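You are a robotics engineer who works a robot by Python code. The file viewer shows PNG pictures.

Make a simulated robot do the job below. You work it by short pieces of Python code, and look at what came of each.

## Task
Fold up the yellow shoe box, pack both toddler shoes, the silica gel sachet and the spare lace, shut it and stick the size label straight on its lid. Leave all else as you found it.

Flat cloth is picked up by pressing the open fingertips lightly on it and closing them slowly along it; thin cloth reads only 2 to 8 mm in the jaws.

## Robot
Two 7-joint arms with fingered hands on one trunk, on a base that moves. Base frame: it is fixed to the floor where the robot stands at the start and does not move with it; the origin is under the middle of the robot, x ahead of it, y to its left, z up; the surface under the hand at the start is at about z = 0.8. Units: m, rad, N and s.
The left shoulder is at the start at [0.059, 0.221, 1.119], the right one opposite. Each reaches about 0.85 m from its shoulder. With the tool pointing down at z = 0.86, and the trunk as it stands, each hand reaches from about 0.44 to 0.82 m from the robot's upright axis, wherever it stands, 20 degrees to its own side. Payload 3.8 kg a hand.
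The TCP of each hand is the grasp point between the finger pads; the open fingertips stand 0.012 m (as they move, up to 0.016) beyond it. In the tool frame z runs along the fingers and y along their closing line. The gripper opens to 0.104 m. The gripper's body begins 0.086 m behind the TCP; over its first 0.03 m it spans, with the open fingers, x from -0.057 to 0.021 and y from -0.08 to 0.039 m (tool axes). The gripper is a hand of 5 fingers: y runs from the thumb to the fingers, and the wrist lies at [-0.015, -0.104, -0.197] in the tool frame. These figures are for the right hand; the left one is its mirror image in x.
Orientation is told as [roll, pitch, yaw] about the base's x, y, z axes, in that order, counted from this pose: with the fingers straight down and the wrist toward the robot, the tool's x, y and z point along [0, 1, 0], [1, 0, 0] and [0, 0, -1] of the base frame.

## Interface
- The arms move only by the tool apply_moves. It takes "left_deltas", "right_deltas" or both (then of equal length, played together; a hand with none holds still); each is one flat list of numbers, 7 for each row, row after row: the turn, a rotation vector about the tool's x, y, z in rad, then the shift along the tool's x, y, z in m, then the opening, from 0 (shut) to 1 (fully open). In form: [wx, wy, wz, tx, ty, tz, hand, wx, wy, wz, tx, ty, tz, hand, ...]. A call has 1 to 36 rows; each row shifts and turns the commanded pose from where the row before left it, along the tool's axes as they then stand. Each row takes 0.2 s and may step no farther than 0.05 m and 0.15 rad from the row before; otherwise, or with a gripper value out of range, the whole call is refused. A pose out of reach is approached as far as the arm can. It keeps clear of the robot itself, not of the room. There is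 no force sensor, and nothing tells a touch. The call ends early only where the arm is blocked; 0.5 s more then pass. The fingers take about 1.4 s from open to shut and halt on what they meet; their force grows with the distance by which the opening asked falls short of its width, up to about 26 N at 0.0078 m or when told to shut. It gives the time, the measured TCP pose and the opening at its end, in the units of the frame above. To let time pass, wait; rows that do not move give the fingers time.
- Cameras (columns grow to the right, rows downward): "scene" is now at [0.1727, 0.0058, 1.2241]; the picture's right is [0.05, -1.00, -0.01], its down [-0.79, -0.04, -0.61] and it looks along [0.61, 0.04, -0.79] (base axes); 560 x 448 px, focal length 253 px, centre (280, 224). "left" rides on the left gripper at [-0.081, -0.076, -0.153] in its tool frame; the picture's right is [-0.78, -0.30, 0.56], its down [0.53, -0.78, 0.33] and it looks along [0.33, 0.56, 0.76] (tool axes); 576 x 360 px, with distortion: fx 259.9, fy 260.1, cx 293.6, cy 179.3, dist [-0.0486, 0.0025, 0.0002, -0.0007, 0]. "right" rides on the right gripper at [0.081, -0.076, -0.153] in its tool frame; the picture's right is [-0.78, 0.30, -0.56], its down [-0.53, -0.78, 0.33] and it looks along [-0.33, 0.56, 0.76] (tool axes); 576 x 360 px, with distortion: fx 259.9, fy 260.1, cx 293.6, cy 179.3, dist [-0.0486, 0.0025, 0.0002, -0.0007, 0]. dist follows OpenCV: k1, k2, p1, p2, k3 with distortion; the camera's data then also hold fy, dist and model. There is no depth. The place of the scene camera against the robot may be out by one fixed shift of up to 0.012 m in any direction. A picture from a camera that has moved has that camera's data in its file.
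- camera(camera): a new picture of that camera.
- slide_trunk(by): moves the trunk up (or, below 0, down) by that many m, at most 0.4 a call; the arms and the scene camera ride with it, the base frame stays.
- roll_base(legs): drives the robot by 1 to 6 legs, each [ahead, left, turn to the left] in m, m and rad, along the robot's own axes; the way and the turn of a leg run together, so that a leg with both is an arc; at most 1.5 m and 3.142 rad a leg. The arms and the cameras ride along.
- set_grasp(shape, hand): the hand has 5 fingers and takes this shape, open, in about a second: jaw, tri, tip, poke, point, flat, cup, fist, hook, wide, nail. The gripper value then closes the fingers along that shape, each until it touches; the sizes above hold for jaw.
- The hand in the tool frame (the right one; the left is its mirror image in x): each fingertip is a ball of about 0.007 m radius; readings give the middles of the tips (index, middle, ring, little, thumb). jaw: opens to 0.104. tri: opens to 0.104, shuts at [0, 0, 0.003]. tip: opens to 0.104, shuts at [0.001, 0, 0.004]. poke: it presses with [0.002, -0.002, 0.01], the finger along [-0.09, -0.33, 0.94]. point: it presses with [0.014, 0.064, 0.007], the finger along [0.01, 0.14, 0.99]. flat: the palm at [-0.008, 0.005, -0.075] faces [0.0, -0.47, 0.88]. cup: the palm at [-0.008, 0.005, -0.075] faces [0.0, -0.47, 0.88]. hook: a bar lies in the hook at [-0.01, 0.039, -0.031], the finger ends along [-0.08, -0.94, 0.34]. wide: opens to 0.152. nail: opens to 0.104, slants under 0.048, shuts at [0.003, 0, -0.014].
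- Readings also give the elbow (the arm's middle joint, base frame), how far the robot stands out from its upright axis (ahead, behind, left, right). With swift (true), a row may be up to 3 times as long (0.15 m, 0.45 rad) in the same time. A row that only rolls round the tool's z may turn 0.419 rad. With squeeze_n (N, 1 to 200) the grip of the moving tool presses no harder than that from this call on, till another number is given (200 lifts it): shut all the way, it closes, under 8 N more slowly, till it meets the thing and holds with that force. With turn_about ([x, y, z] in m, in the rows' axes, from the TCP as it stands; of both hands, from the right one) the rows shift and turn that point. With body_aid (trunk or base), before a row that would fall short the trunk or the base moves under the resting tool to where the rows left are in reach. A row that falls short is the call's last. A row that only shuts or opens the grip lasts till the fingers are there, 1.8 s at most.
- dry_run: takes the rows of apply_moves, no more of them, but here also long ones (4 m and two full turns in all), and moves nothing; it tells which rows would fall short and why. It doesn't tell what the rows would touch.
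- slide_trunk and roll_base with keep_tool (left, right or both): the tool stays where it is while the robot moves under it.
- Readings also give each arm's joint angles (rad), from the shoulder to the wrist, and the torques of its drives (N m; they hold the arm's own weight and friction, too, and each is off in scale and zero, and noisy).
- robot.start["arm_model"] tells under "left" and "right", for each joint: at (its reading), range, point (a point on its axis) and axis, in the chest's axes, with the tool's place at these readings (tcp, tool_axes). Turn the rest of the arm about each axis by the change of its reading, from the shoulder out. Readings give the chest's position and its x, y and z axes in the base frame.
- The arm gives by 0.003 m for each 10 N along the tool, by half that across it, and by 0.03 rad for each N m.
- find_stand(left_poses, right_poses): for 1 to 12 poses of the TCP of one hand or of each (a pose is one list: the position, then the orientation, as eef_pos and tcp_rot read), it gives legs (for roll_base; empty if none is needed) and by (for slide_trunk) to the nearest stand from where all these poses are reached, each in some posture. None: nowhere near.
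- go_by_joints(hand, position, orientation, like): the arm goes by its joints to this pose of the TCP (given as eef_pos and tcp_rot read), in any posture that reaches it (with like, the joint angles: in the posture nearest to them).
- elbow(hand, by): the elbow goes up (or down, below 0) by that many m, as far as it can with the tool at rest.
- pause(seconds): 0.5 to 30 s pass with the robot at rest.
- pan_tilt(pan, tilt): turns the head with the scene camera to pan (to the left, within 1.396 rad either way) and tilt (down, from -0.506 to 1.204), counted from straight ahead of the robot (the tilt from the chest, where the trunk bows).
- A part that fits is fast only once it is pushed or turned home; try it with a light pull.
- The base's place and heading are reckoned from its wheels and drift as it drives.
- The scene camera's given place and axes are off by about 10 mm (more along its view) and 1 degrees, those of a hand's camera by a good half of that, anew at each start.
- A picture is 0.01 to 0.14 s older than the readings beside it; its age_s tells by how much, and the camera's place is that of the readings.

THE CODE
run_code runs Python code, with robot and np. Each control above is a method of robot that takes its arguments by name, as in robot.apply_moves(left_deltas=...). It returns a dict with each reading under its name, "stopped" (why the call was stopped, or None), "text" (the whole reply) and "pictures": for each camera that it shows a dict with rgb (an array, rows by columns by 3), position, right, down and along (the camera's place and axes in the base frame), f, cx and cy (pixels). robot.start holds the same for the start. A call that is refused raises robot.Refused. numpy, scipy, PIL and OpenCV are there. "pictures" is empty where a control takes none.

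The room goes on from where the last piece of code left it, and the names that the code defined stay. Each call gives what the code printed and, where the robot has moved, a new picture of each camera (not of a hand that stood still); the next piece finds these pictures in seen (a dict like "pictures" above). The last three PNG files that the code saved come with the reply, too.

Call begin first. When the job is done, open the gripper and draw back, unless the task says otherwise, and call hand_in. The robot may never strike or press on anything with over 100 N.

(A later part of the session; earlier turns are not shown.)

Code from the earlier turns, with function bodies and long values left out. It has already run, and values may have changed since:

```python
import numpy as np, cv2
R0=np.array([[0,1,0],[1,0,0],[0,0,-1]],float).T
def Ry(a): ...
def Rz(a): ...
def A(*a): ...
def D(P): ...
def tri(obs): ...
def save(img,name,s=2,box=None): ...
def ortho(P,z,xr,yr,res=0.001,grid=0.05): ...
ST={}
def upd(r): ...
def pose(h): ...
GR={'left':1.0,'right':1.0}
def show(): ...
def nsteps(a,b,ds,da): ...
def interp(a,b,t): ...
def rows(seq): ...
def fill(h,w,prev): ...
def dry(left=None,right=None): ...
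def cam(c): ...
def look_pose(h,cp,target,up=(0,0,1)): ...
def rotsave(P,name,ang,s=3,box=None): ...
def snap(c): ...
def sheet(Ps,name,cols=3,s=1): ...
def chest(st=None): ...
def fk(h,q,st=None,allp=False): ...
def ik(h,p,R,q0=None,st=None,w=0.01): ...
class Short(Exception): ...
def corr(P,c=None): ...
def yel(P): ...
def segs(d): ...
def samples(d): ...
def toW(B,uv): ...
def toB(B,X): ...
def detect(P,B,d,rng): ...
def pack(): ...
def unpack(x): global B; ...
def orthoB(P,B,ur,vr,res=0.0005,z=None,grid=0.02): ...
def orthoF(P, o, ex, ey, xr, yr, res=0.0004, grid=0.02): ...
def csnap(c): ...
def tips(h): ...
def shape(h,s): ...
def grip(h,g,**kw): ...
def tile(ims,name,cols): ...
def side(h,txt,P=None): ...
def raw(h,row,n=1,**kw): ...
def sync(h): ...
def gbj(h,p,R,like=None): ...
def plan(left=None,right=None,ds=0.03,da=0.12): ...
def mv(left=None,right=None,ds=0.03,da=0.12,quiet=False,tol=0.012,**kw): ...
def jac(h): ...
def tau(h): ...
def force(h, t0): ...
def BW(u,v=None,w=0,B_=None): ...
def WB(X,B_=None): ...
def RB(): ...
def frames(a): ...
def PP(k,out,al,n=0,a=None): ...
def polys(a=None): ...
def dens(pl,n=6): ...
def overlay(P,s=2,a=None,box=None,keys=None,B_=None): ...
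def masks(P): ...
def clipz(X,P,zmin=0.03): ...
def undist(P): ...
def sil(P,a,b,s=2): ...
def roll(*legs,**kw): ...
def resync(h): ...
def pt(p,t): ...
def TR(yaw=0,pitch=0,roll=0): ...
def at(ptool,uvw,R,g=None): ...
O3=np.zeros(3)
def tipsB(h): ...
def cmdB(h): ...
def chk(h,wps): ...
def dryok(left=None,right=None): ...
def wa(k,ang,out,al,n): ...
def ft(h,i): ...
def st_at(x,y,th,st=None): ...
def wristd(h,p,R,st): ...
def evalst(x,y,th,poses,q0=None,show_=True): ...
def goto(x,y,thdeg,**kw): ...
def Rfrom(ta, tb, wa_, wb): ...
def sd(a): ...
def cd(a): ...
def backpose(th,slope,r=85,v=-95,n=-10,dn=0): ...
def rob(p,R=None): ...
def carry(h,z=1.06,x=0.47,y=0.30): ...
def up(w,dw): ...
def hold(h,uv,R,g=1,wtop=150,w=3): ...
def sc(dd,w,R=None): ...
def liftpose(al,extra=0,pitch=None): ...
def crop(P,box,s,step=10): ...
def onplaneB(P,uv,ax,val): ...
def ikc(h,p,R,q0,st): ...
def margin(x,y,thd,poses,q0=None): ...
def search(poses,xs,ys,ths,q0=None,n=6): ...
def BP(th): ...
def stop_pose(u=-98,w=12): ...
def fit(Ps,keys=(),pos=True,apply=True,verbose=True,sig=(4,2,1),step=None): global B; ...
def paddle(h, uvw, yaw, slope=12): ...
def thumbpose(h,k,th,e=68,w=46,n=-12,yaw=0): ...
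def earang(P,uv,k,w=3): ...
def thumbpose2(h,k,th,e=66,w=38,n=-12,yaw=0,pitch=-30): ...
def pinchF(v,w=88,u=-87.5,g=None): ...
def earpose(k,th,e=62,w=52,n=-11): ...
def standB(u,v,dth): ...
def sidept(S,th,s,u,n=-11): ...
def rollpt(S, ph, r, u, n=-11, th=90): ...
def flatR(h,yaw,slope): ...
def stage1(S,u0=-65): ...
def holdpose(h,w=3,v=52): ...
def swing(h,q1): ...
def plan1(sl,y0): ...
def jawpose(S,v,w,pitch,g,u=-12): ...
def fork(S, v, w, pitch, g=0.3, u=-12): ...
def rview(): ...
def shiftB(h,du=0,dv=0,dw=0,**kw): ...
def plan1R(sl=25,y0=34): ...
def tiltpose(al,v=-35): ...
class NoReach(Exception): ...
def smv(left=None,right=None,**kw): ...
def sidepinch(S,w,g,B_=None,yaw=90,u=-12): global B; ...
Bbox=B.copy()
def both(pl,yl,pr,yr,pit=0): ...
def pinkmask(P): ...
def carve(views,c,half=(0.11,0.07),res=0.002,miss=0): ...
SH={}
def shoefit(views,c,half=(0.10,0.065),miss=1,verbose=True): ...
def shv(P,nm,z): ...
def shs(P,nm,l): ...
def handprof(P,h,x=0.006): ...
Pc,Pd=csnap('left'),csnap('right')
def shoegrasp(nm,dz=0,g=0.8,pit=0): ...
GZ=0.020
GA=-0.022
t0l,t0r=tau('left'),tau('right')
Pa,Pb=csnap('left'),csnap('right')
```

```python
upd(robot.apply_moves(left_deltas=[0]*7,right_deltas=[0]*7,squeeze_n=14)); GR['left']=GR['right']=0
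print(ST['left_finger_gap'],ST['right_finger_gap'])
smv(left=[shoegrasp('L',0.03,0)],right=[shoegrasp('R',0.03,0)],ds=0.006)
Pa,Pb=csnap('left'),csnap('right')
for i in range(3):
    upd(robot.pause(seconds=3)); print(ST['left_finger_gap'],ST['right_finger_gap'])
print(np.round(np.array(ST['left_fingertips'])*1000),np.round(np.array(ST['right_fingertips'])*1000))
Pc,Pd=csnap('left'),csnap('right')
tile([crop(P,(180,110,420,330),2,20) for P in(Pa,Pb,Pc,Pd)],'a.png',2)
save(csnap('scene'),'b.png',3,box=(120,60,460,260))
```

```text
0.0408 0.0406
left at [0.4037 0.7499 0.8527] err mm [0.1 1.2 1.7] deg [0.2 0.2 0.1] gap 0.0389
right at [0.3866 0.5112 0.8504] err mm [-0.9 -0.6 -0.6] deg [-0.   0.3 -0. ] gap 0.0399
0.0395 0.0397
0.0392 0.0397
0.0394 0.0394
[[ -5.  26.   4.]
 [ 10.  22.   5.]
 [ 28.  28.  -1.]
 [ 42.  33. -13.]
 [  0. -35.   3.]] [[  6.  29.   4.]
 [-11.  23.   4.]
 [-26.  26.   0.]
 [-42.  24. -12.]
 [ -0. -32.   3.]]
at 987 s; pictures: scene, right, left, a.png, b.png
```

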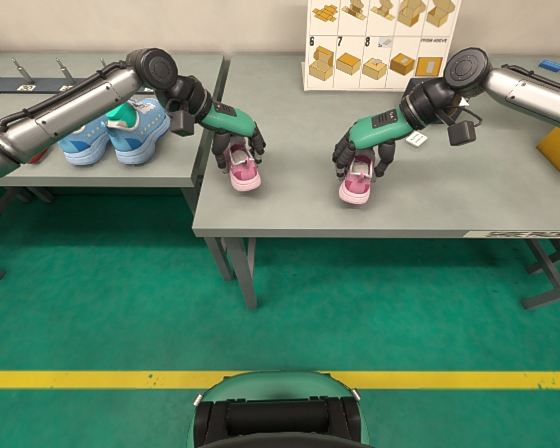

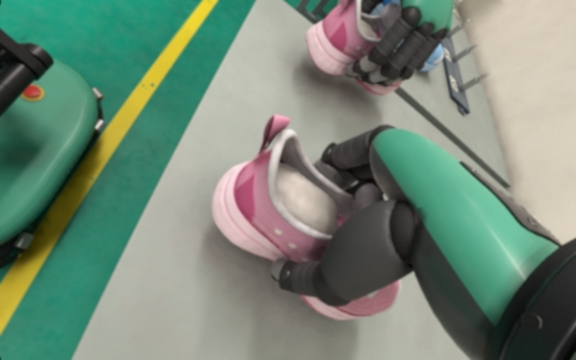

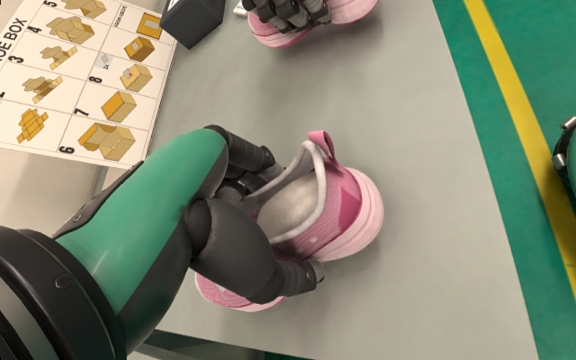

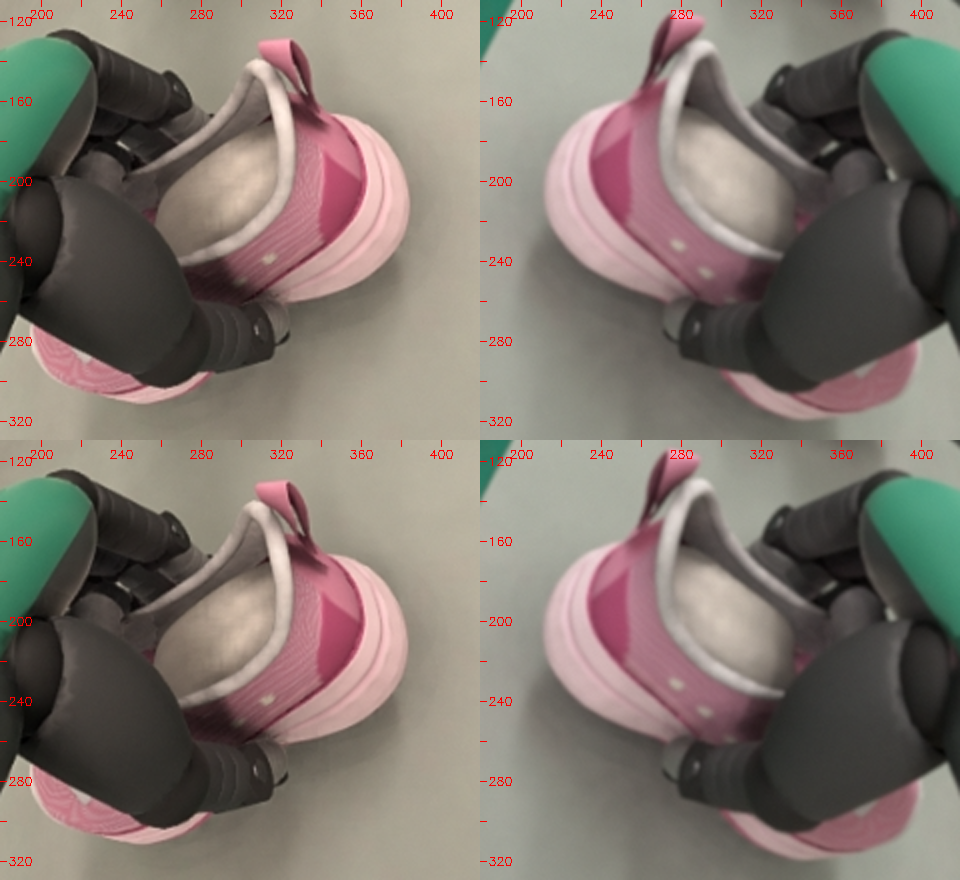

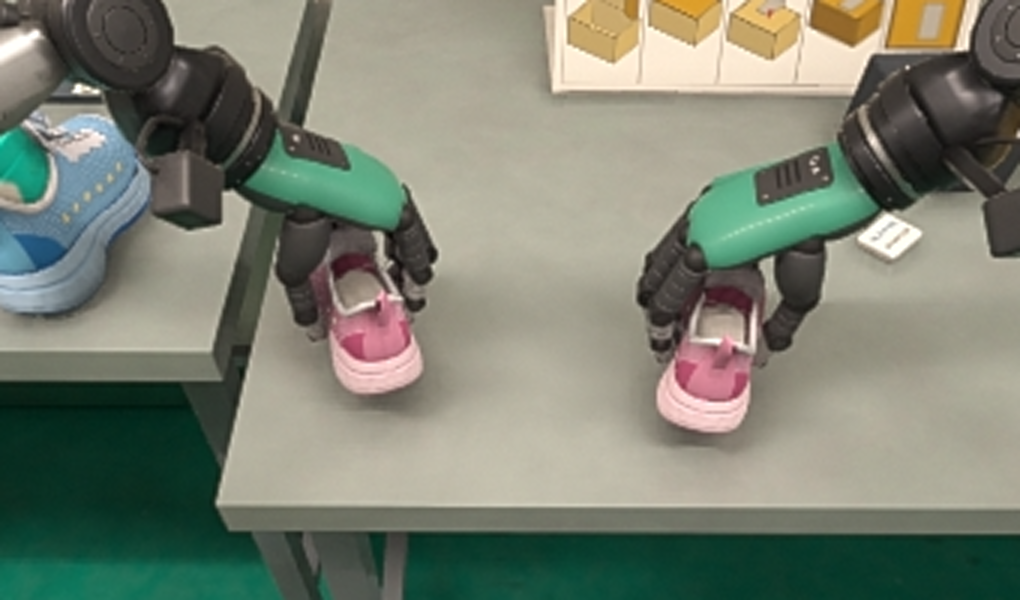

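```python
pl,Rl=rob((0.55,0.22,1.02),Rz(-15)@R0); pr,Rr=rob((0.55,-0.22,1.02),Rz(15)@R0)
smv(left=[shoegrasp('L',0.17,0),(pl,Rl,0)],right=[shoegrasp('R',0.17,0),(pr,Rr,0)],ds=0.02,da=0.08)
print(ST['left_finger_gap'],ST['right_finger_gap']); show()
B=Bbox.copy()
PLf=[at(O3,(-20,-42,200),TR(0,5)),at(O3,(-37,-42,22),TR(0,10))]
PRr=[at(O3,(10,42,200),TR(0,-5)),at(O3,(32,42,22),TR(0,-10))]
search({'left':PLf},np.arange(-0.2,0.01,0.05),np.arange(-0.55,-0.15,0.08),[8],n=4)
search({'right':PRr},np.arange(-0.2,0.01,0.05),np.arange(-0.25,0.2,0.08),[8],n=4)
search({'left':PLf,'right':PRr},np.arange(-0.2,0.01,0.05),[-0.22,-0.18,-0.14],[8],n=4);
```

```text
left at [0.3724 0.9025 1.0204] err mm [-0.1  2.2  0.4] deg [-0.1 -0.1 -0.2] gap 0.0398
right at [0.4082 0.4628 1.0209] err mm [-0.4  1.   0.9] deg [0.2 0.2 0.2] gap 0.0394
0.0398 0.0394
left [0.3724 0.9025 1.0204] [ -0.1  -0.1 -10.5] gap 0.0398 jaw q [ 1.57  1.07 -1.07  1.91  1.27 -1.36  0.53] elb [0.03 1.12 1.1 ]
right [0.4082 0.4628 1.0209] [ 0.3  0.1 19.9] gap 0.0394 jaw q [ 1.84  1.12 -1.39  1.9   1.37 -1.25  0.55] elb [0.09 0.18 1.14]
t 991.9 stopped None base [-0.1576, 0.636, 0.082] trunk [-0.197, 0.259]
(0.53, -0.15, -0.55, 8, {'left': 0.53})
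(0.47, -0.15, -0.47, 8, {'left': 0.47})
(0.46, -0.1, -0.55, 8, {'left': 0.46})
(0.44, -0.2, -0.39, 8, {'left': 0.44})
(0.63, -0.2, 0.15, 8, {'right': 0.63})
(0.58, -0.2, 0.07, 8, {'right': 0.58})
(0.57, -0.15, 0.15, 8, {'right': 0.57})
(0.56, -0.2, -0.09, 8, {'right': 0.56})
(0.4, -0.15, -0.18, 8, {'left': 0.4, 'right': 0.48})
(0.39, -0.15, -0.22, 8, {'left': 0.4, 'right': 0.39})
(0.39, -0.1, -0.22, 8, {'left': 0.39, 'right': 0.4})
(0.38, -0.1, -0.18, 8, {'left': 0.38, 'right': 0.39})
at 992 s; pictures: scene, right, left
```

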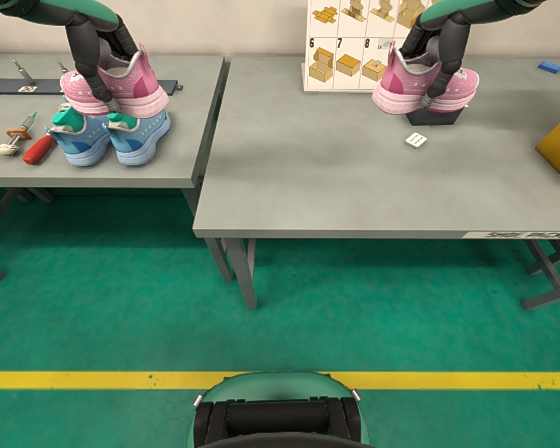

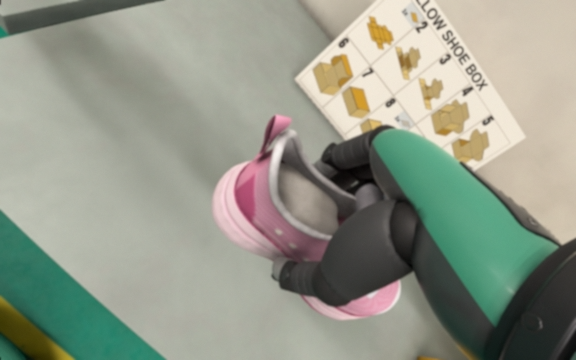

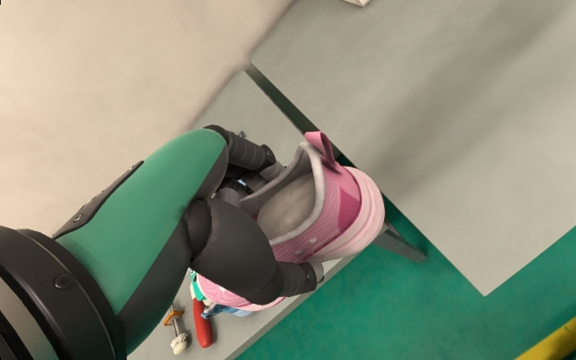

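```python
goto(-0.13,-0.19,8)
print(ST['left_finger_gap'],ST['right_finger_gap'])
resync('left'); resync('right'); pt(0,0.6)
Ps=csnap('scene'); fit([Ps],keys=['lid'],sig=(8,4,2,1)); save(overlay(Ps,2),'a.png',1)
print(ST['left_finger_gap'],ST['right_finger_gap'])
```

```text
base [-0.1316, -0.1873, 0.134] None
0.0395 0.0394
left gbj at [0.387  0.1074 1.0194] q [ 1.53  1.06 -1.03  1.91  1.26 -1.38  0.52] None
right gbj at [ 0.445  -0.329   1.0197] q [ 1.8   1.12 -1.35  1.9   1.36 -1.27  0.55] None
fit 8929 -> 5447 B [ 0.495  -0.1122] 7.85 {'F': 89.0, 'Bk': 88.2, 'eFL': 86.0, 'eFR': 87.0, 'eBL': 88.0, 'eBR': 87.0, 'oL': 90.0, 'oR': 90.0, 'r1L': 90.0, 'r1R': 90.0, 'r2L': 90.0, 'r2R': 90.0, 'lid': 2.0}
0.0395 0.0394
at 1000 s; pictures: scene, right, left, a.png
```

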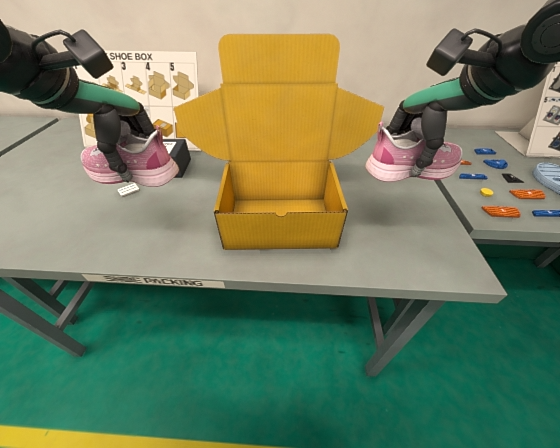

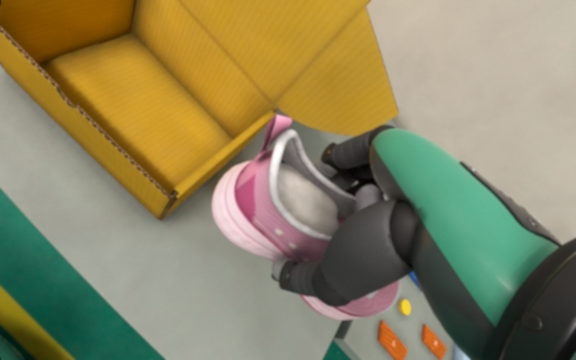

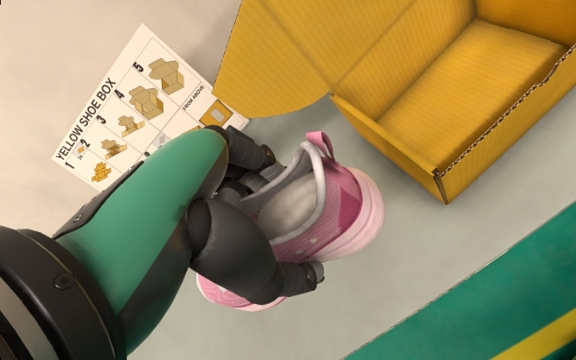

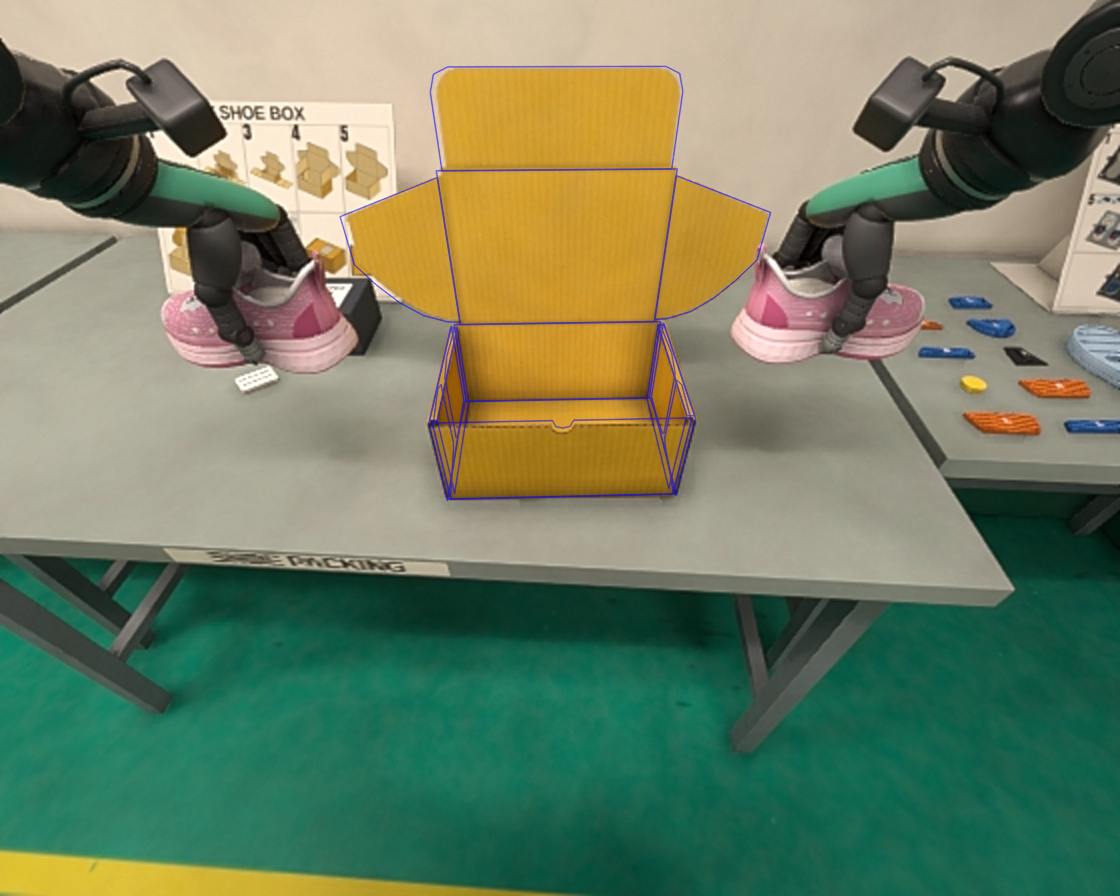

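```python
Pl=csnap('left'); Pr=csnap('right'); fit([Ps,Pl,Pr],keys=['lid'],apply=False)
pr,Rr=rob((0.52,-0.30,1.02),Rz(5)@R0)
smv(left=[at(O3,(-25,-44,190),TR(0,5),0)],right=[(pr,Rr,0)],ds=0.02)
Ps=csnap('scene'); Pl=csnap('left'); Pr=csnap('right'); fit([Ps,Pr],keys=['lid'],apply=False)
t0l=tau('left')
smv(left=[at(O3,(-25,-44,100),TR(0,8),0)],ds=0.012)
print(np.round(force('left',t0l),1))
Ps=csnap('scene'); Pl=csnap('left'); Pr=csnap('right')
save(overlay(Ps,3,box=(160,60,400,270)),'a.png',1); tile([overlay(Pl,1),overlay(Pr,1)],'b.png',2)
```

```text
fit 12188 -> 11492 B [ 0.4933 -0.1121] 7.25 {'F': 89.0, 'Bk': 88.2, 'eFL': 86.0, 'eFR': 87.0, 'eBL': 88.0, 'eBR': 87.0, 'oL': 90.0, 'oR': 90.0, 'r1L': 90.0, 'r1R': 90.0, 'r2L': 90.0, 'r2R': 90.0, 'lid': -0.2}
left at [ 0.4769 -0.1605  0.9939] err mm [ 0.7 -1.3 -0.9] deg [ 0.  -0.2 -0.1] gap 0.0395
right at [ 0.4245 -0.4157  1.0194] err mm [ 0.7 -0.7 -0.6] deg [0.2 0.1 0.2] gap 0.0394
fit 11164 -> 10959 B [ 0.4948 -0.1131] 7.45 {'F': 89.0, 'Bk': 88.2, 'eFL': 86.0, 'eFR': 87.0, 'eBL': 88.0, 'eBR': 87.0, 'oL': 90.0, 'oR': 90.0, 'r1L': 90.0, 'r1R': 90.0, 'r2L': 90.0, 'r2R': 90.0, 'lid': 1.0}
left at [ 0.4761 -0.1596  0.9052] err mm [-0.1 -0.4  0.4] deg [ 0.1 -0.1 -0.1] gap 0.0398
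[-0.2 -1.1  0.4]
at 1006 s; pictures: scene, right, left, a.png, b.png
```

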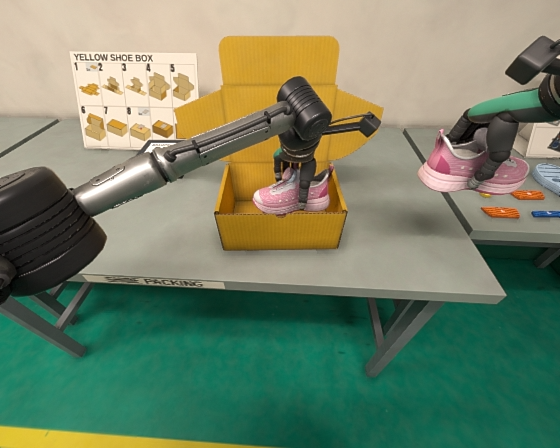

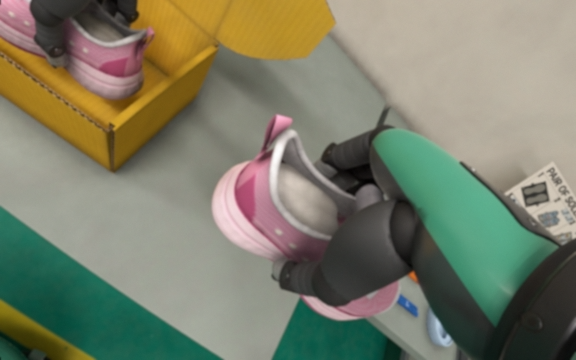

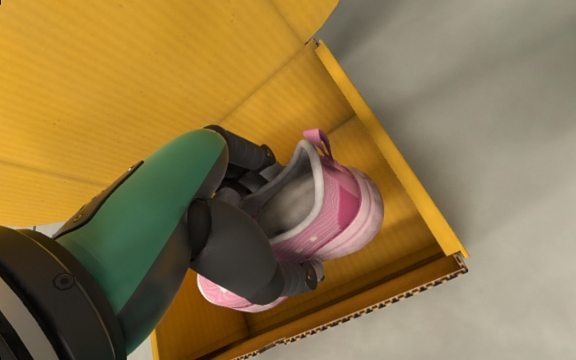

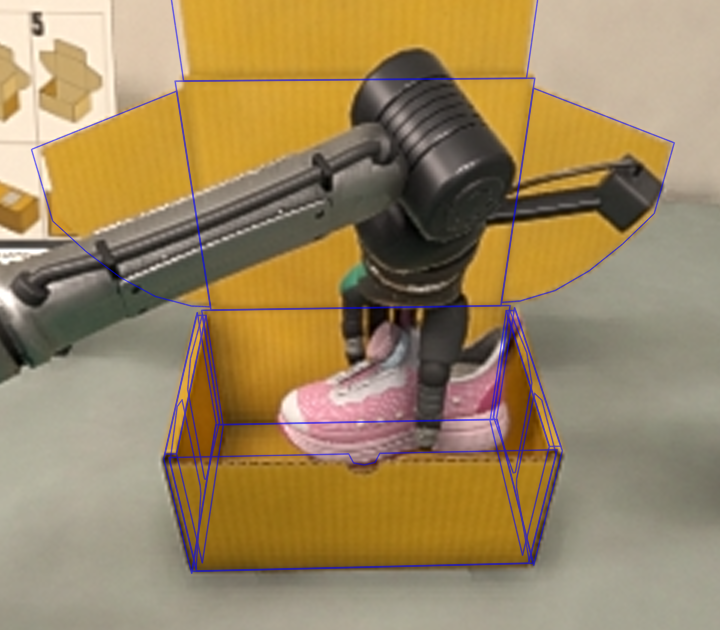

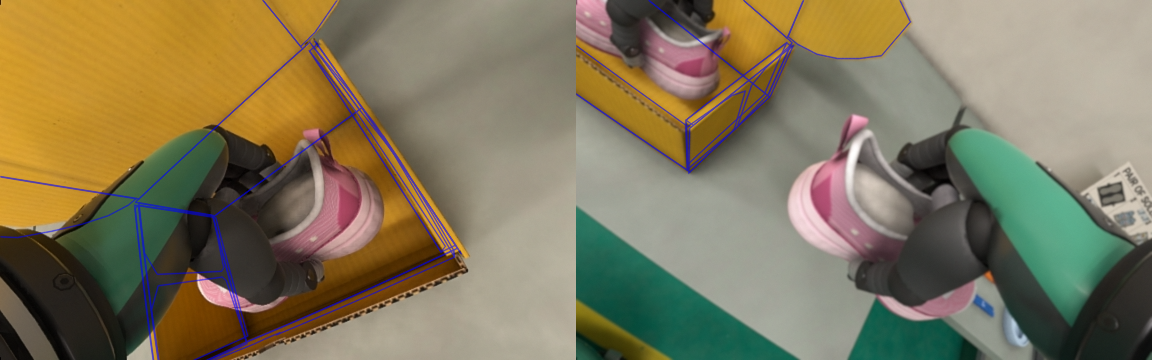

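```python
B[:3]=BW(-3,-2,0); B[3]=np.radians(7.5)
for w,u in((60,-27),(36,-30),(25,-31)):
    smv(left=[at(O3,(u,-44,w),TR(0,8),0)],ds=0.008,quiet=True)
    print(w,np.round(force('left',t0l),1),np.round(WB(pose('left')[0]),1))
Ps=csnap('scene'); Pl=csnap('left'); Pr=csnap('right')
save(overlay(Ps,3,box=(160,60,400,270)),'a.png',1); tile([overlay(Pl,1),overlay(Pr,1)],'b.png',2)
```

```text
60 [-2.3 -0.7  1.5] [-25.1 -44.8  58.8]
36 [-3.4 -0.3  2.6] [-28.8 -44.3  36.3]
25 [-2.2 -1.5  1.2] [-30.2 -44.4  25. ]
at 1009 s; pictures: scene, left, a.png, b.png
```

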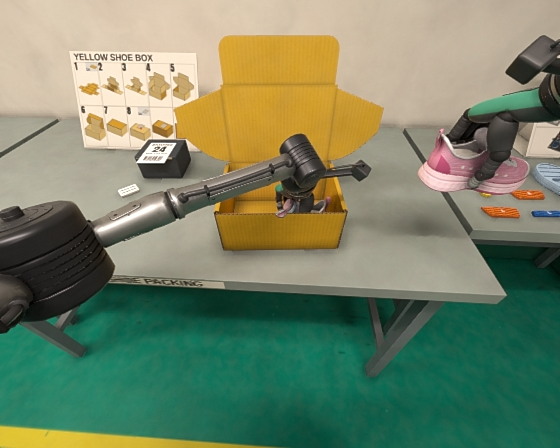

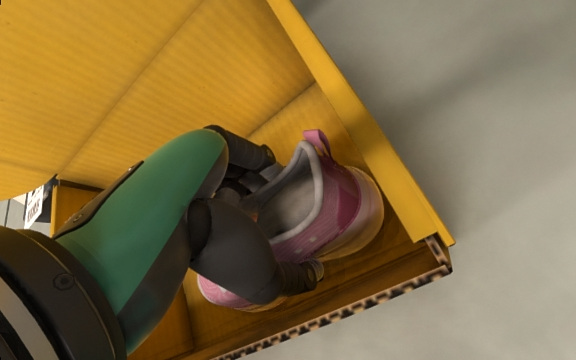

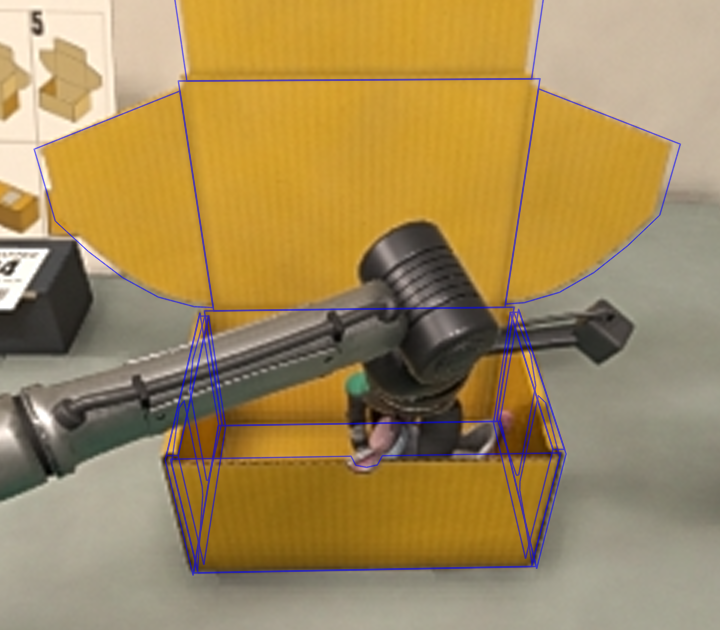

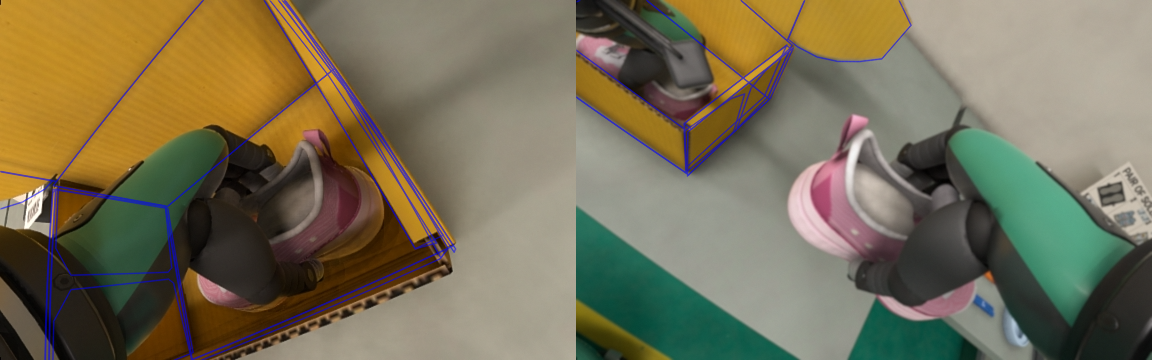

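```python
smv(left=[at(O3,(-31,-44,22),TR(0,8),0)],ds=0.004,quiet=True); print(np.round(force('left',t0l),1))
grip('left',0.62); print(np.round(force('left',t0l),1))
Pl0=csnap('left')
smv(left=[at(O3,(-31,-44,50),TR(0,6),0.62),at(O3,(-28,-44,130),TR(0,4),0.62),at(O3,(-28,-30,190),TR(0,4),0.62)],ds=0.012)
Pl1=csnap('left')
smv(left=[at(O3,(-10,130,215),TR(-35,4),0.3)],ds=0.025)
Ps=csnap('scene'); Pl=csnap('left'); Pr=csnap('right')
tile([Pl0['rgb'],overlay(Pl1,1),overlay(Pl,1),overlay(Pr,1)],'b.png',2)
```

```text
[-3.7  0.4 -0.6]
[-1.8 -1.7 -0.1]
left at [ 0.468  -0.1463  0.9959] err mm [-0.5  1.7  1.1] deg [-0.   0.  -0.1] gap 0.0655
left at [0.4654 0.0127 1.0223] err mm [-0.  -0.3  2.5] deg [ 0.3 -0.2  0. ] gap 0.0301
at 1017 s; pictures: scene, left, b.png
```

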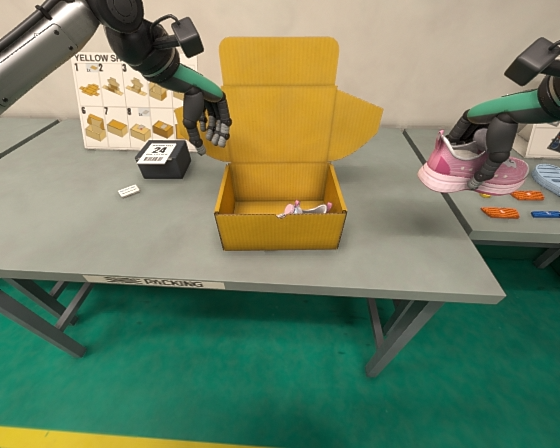

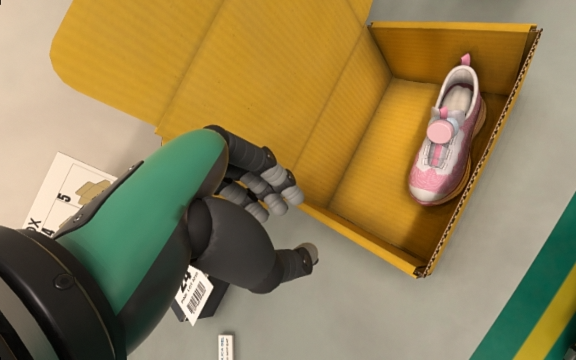

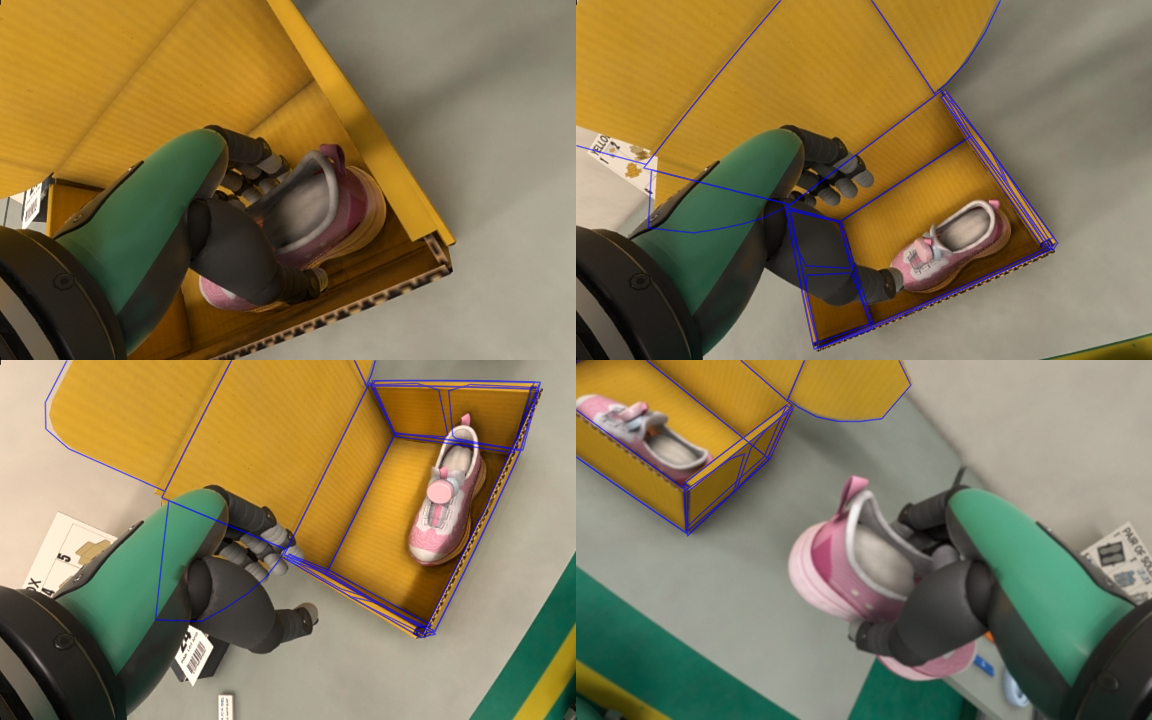

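```python
def boxtop(P,w,res=0.0005):
    return orthoF(P,BW(0,0,w),-RB()[:,1],-RB()[:,0],(-0.14,0.14),(-0.10,0.10),res=res)
tile([boxtop(Pl1,15),boxtop(Pl,15),boxtop(Pl1,0),boxtop(Pl,0)],'a.png',2)
```

```text
at 1017 s; pictures: a.png
```

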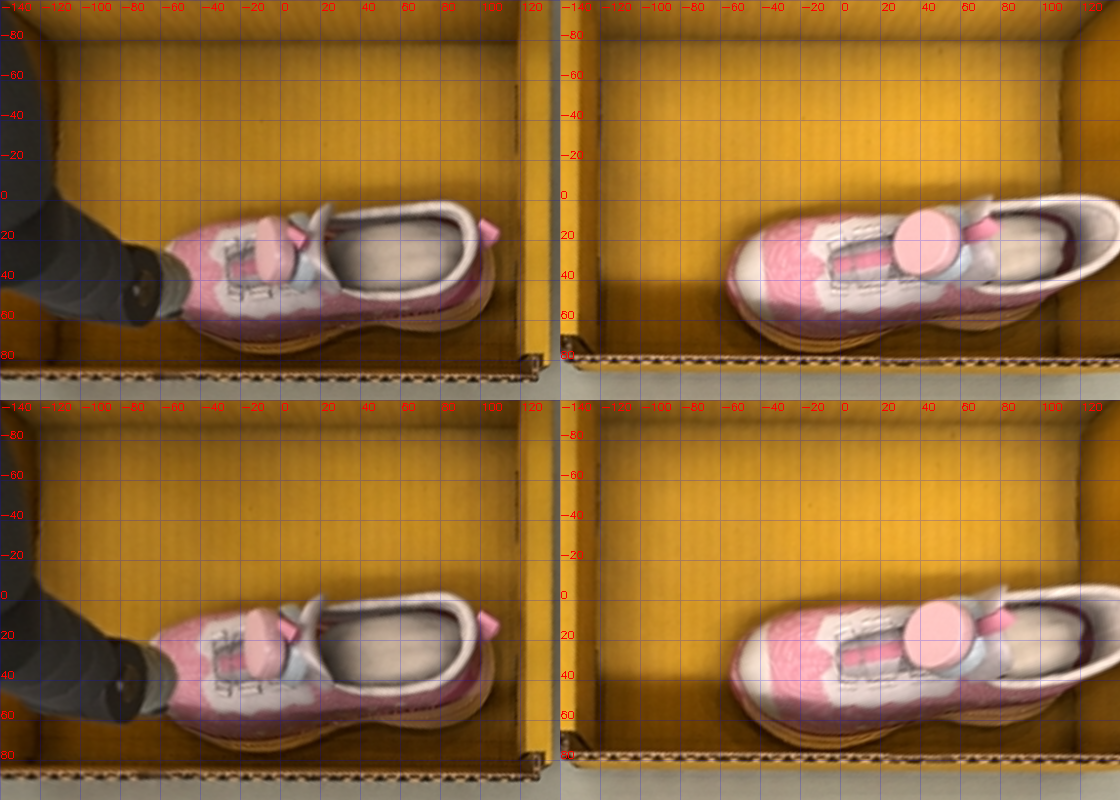

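```python
smv(left=[at(O3,(-60,250,215),TR(-55,0),0.3)],ds=0.03)
smv(right=[at(O3,(0,-100,200),TR(4,-4),0),at(O3,(20,44,190),TR(4,-8),0)],ds=0.02)
t0r=tau('right')
smv(right=[at(O3,(27,44,100),TR(4,-8),0)],ds=0.012)
print(np.round(force('right',t0r),1))
Ps=csnap('scene'); Pl=csnap('left'); Pr=csnap('right')
tile([overlay(Pl,1),overlay(Pr,1)],'b.png',2)
```

```text
left at [0.3989 0.1255 1.022 ] err mm [-1.3  0.1  2.2] deg [-0.1 -0.1 -0.1] gap 0.0307
right at [ 0.5051 -0.0678  0.995 ] err mm [-1.3  0.6  0.2] deg [-0.   0.  -0.2] gap 0.0395
right at [ 0.5149 -0.0678  0.9041] err mm [ 1.6 -0.3 -0.7] deg [ 0.  -0.1 -0.2] gap 0.0396
[-2.8 -2.1  2. ]
at 1025 s; pictures: scene, right, left, b.png
```

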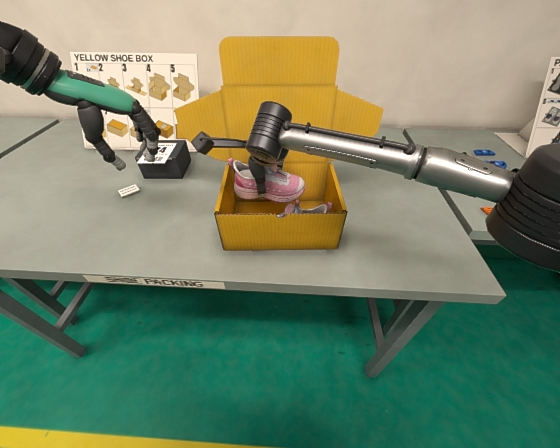

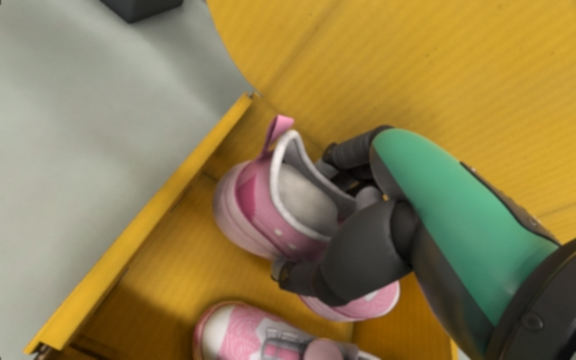

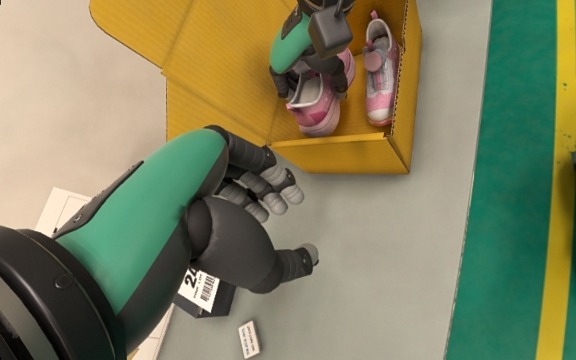

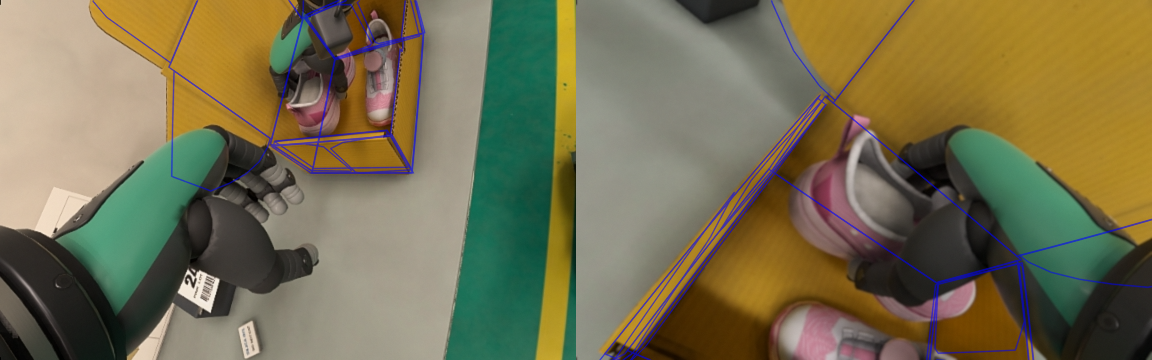

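```python
t0r=tau('right')
for w,u in((60,30),(38,31),(26,31)):
    smv(right=[at(O3,(u,44,w),TR(4,-7),0)],ds=0.008,quiet=True)
    f=force('right',t0r); print(w,np.round(f,1),np.round(WB(pose('right')[0]),1))
    if f[2]<-5: break
Ps=csnap('scene'); Pl=csnap('left'); Pr=csnap('right')
save(crop(Pl,(240,0,450,190),4,20),'b.png',1)
```

```text
60 [ 0.   0.7 -1.2] [30.1 43.4 58.9]
38 [ 0.1  0.5 -1. ] [31.2 44.1 39.3]
26 [ 0.6  0.9 -1.4] [31.3 43.1 25.3]
at 1029 s; pictures: scene, right, b.png
```

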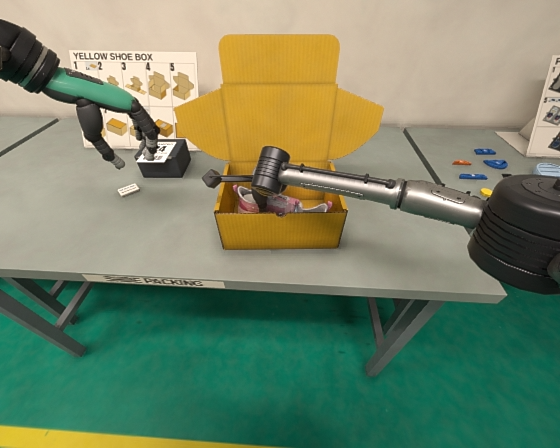

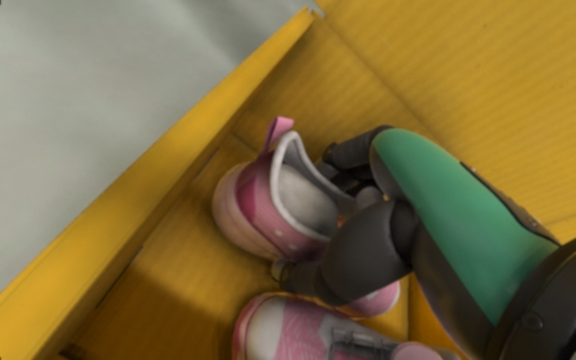

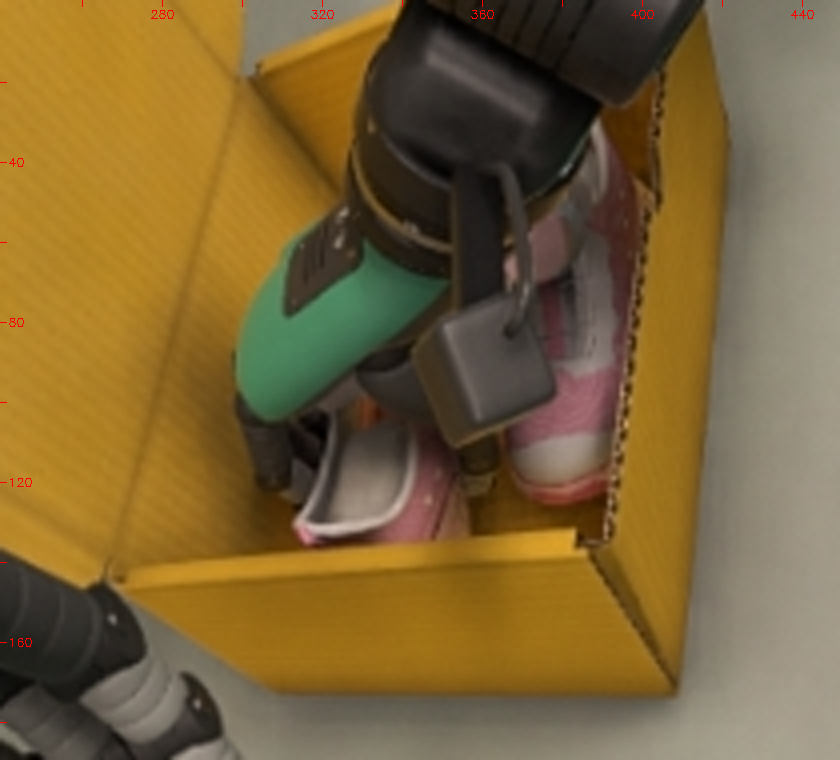

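```python
smv(right=[at(O3,(31,44,22),TR(4,-7),0)],ds=0.004,quiet=True); print(np.round(force('right',t0r),1))
grip('right',0.6); print(np.round(force('right',t0r),1))
smv(right=[at(O3,(30,44,50),TR(4,-6),0.6),at(O3,(25,44,130),TR(4,-5),0.6),at(O3,(15,30,195),TR(4,-4),0.6)],ds=0.012)
Pr1=csnap('right')
smv(right=[at(O3,(-10,-130,215),TR(35,4),0.3)],ds=0.025)
Ps=csnap('scene'); Pl=csnap('left'); Pr=csnap('right')
tile([boxtop(Pr1,15),boxtop(Pr,15)],'a.png',2)
```

```text
[-0.5  0.9 -5.7]
[-0.6  1.3 -3.3]
right at [ 0.5036 -0.0834  0.9999] err mm [ 0.3 -0.5  0.1] deg [-0.1 -0.2  0. ] gap 0.0636
right at [ 0.4985 -0.2456  1.0196] err mm [-0.9 -0.8 -0.2] deg [ 0.1 -0.2 -0.2] gap 0.0303
at 1036 s; pictures: scene, right, a.png
```

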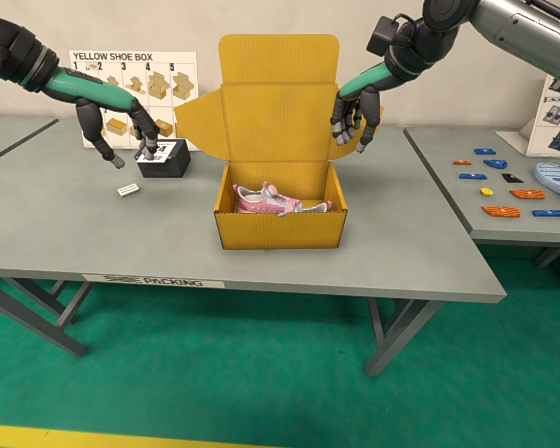

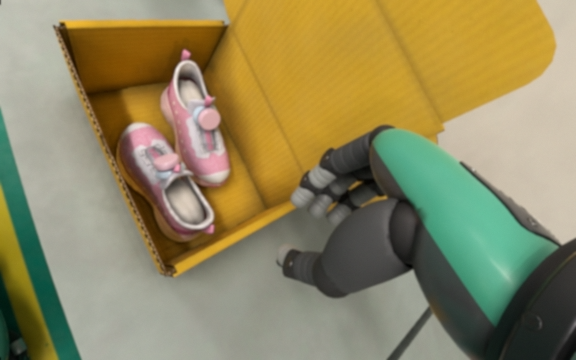

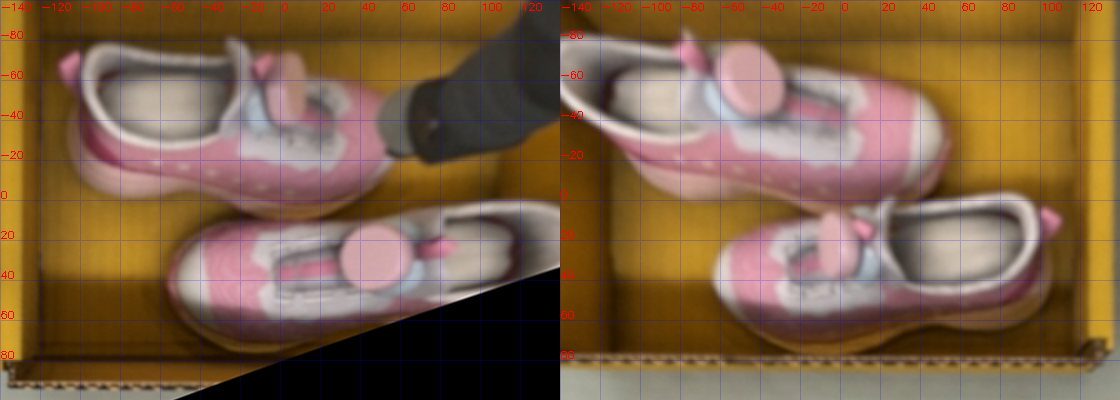

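```python
pr,Rr=rob((0.40,-0.30,1.05),Rz(45)@R0); pl,Rl=rob((0.45,0.26,1.04),Rz(-45)@R0)
smv(left=[(pl,Rl,0.5)],right=[(pr,Rr,0.3)])
goto(-0.04,0.02,5); resync('left'); resync('right'); pt(0.2,0.6)
Ps=csnap('scene'); fit([Ps],keys=['lid'],sig=(8,4,2,1))
save(ortho(Ps,0.805,(0.42,0.85),(0.15,0.5),res=0.0005),'a.png',1)
```

```text
left at [0.2791 0.1294 1.041 ] err mm [-0.5 -1.2  1. ] deg [ 0.1 -0.1  0. ] gap 0.0515
right at [ 0.3054 -0.4304  1.0492] err mm [ 0.5  0.7 -0.8] deg [-0.3 -0.2 -0.2] gap 0.0312
base [-0.0384, 0.0216, 0.084] None
left gbj at [0.3862 0.3138 1.0389] q [ 1.35  1.4  -0.78  2.08  1.78 -1.31 -0.1 ] None
right gbj at [ 0.388  -0.2482  1.0474] q [ 1.65  1.68 -1.07  2.15  1.98 -1.28 -0.27] None
fit 8847 -> 8413 B [ 0.4933 -0.1166] 7.45 {'F': 89.0, 'Bk': 88.2, 'eFL': 86.0, 'eFR': 87.0, 'eBL': 88.0, 'eBR': 87.0, 'oL': 90.0, 'oR': 90.0, 'r1L': 90.0, 'r1R': 90.0, 'r2L': 90.0, 'r2R': 90.0, 'lid': -1.2}
at 1044 s; pictures: scene, right, left, a.png
```

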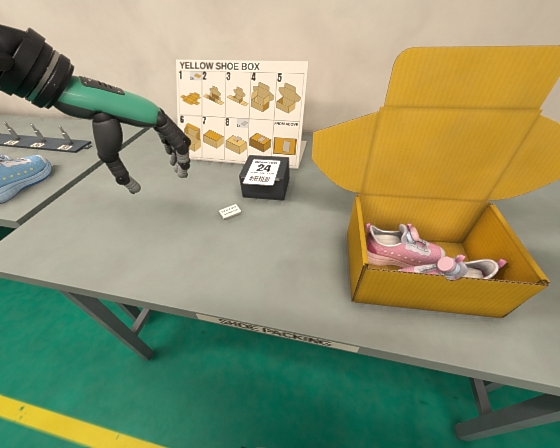

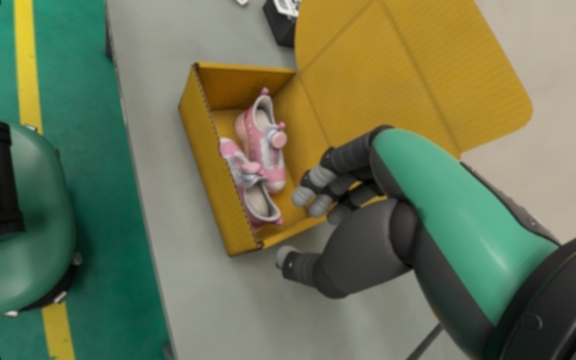

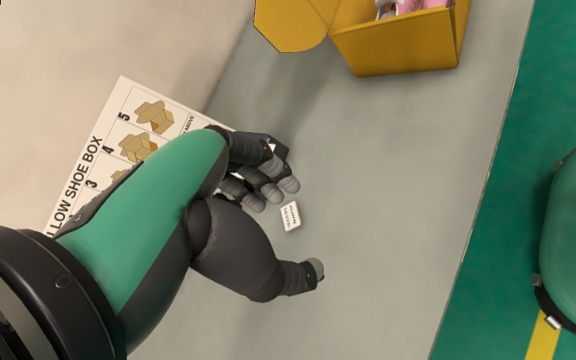

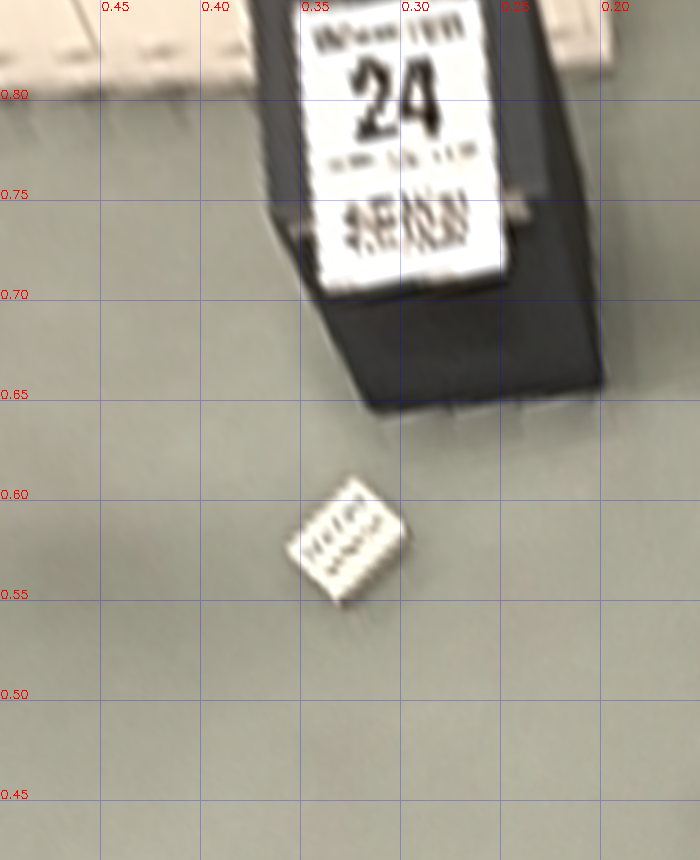

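```python
DV=[]
for p,yw,pit in(((0.50,0.33,0.93),-45,0),((0.47,0.40,0.86),-45,-25),((0.50,0.27,0.93),-5,-15),((0.58,0.30,0.99),-10,0)):
    smv(left=[(A(*p),Rz(yw)@Ry(pit)@R0,1.0)],quiet=True); DV.append(csnap('left'))
tile([P['rgb'] for P in DV],'a.png',2)
```

```text
at 1051 s; pictures: scene, left, a.png
```

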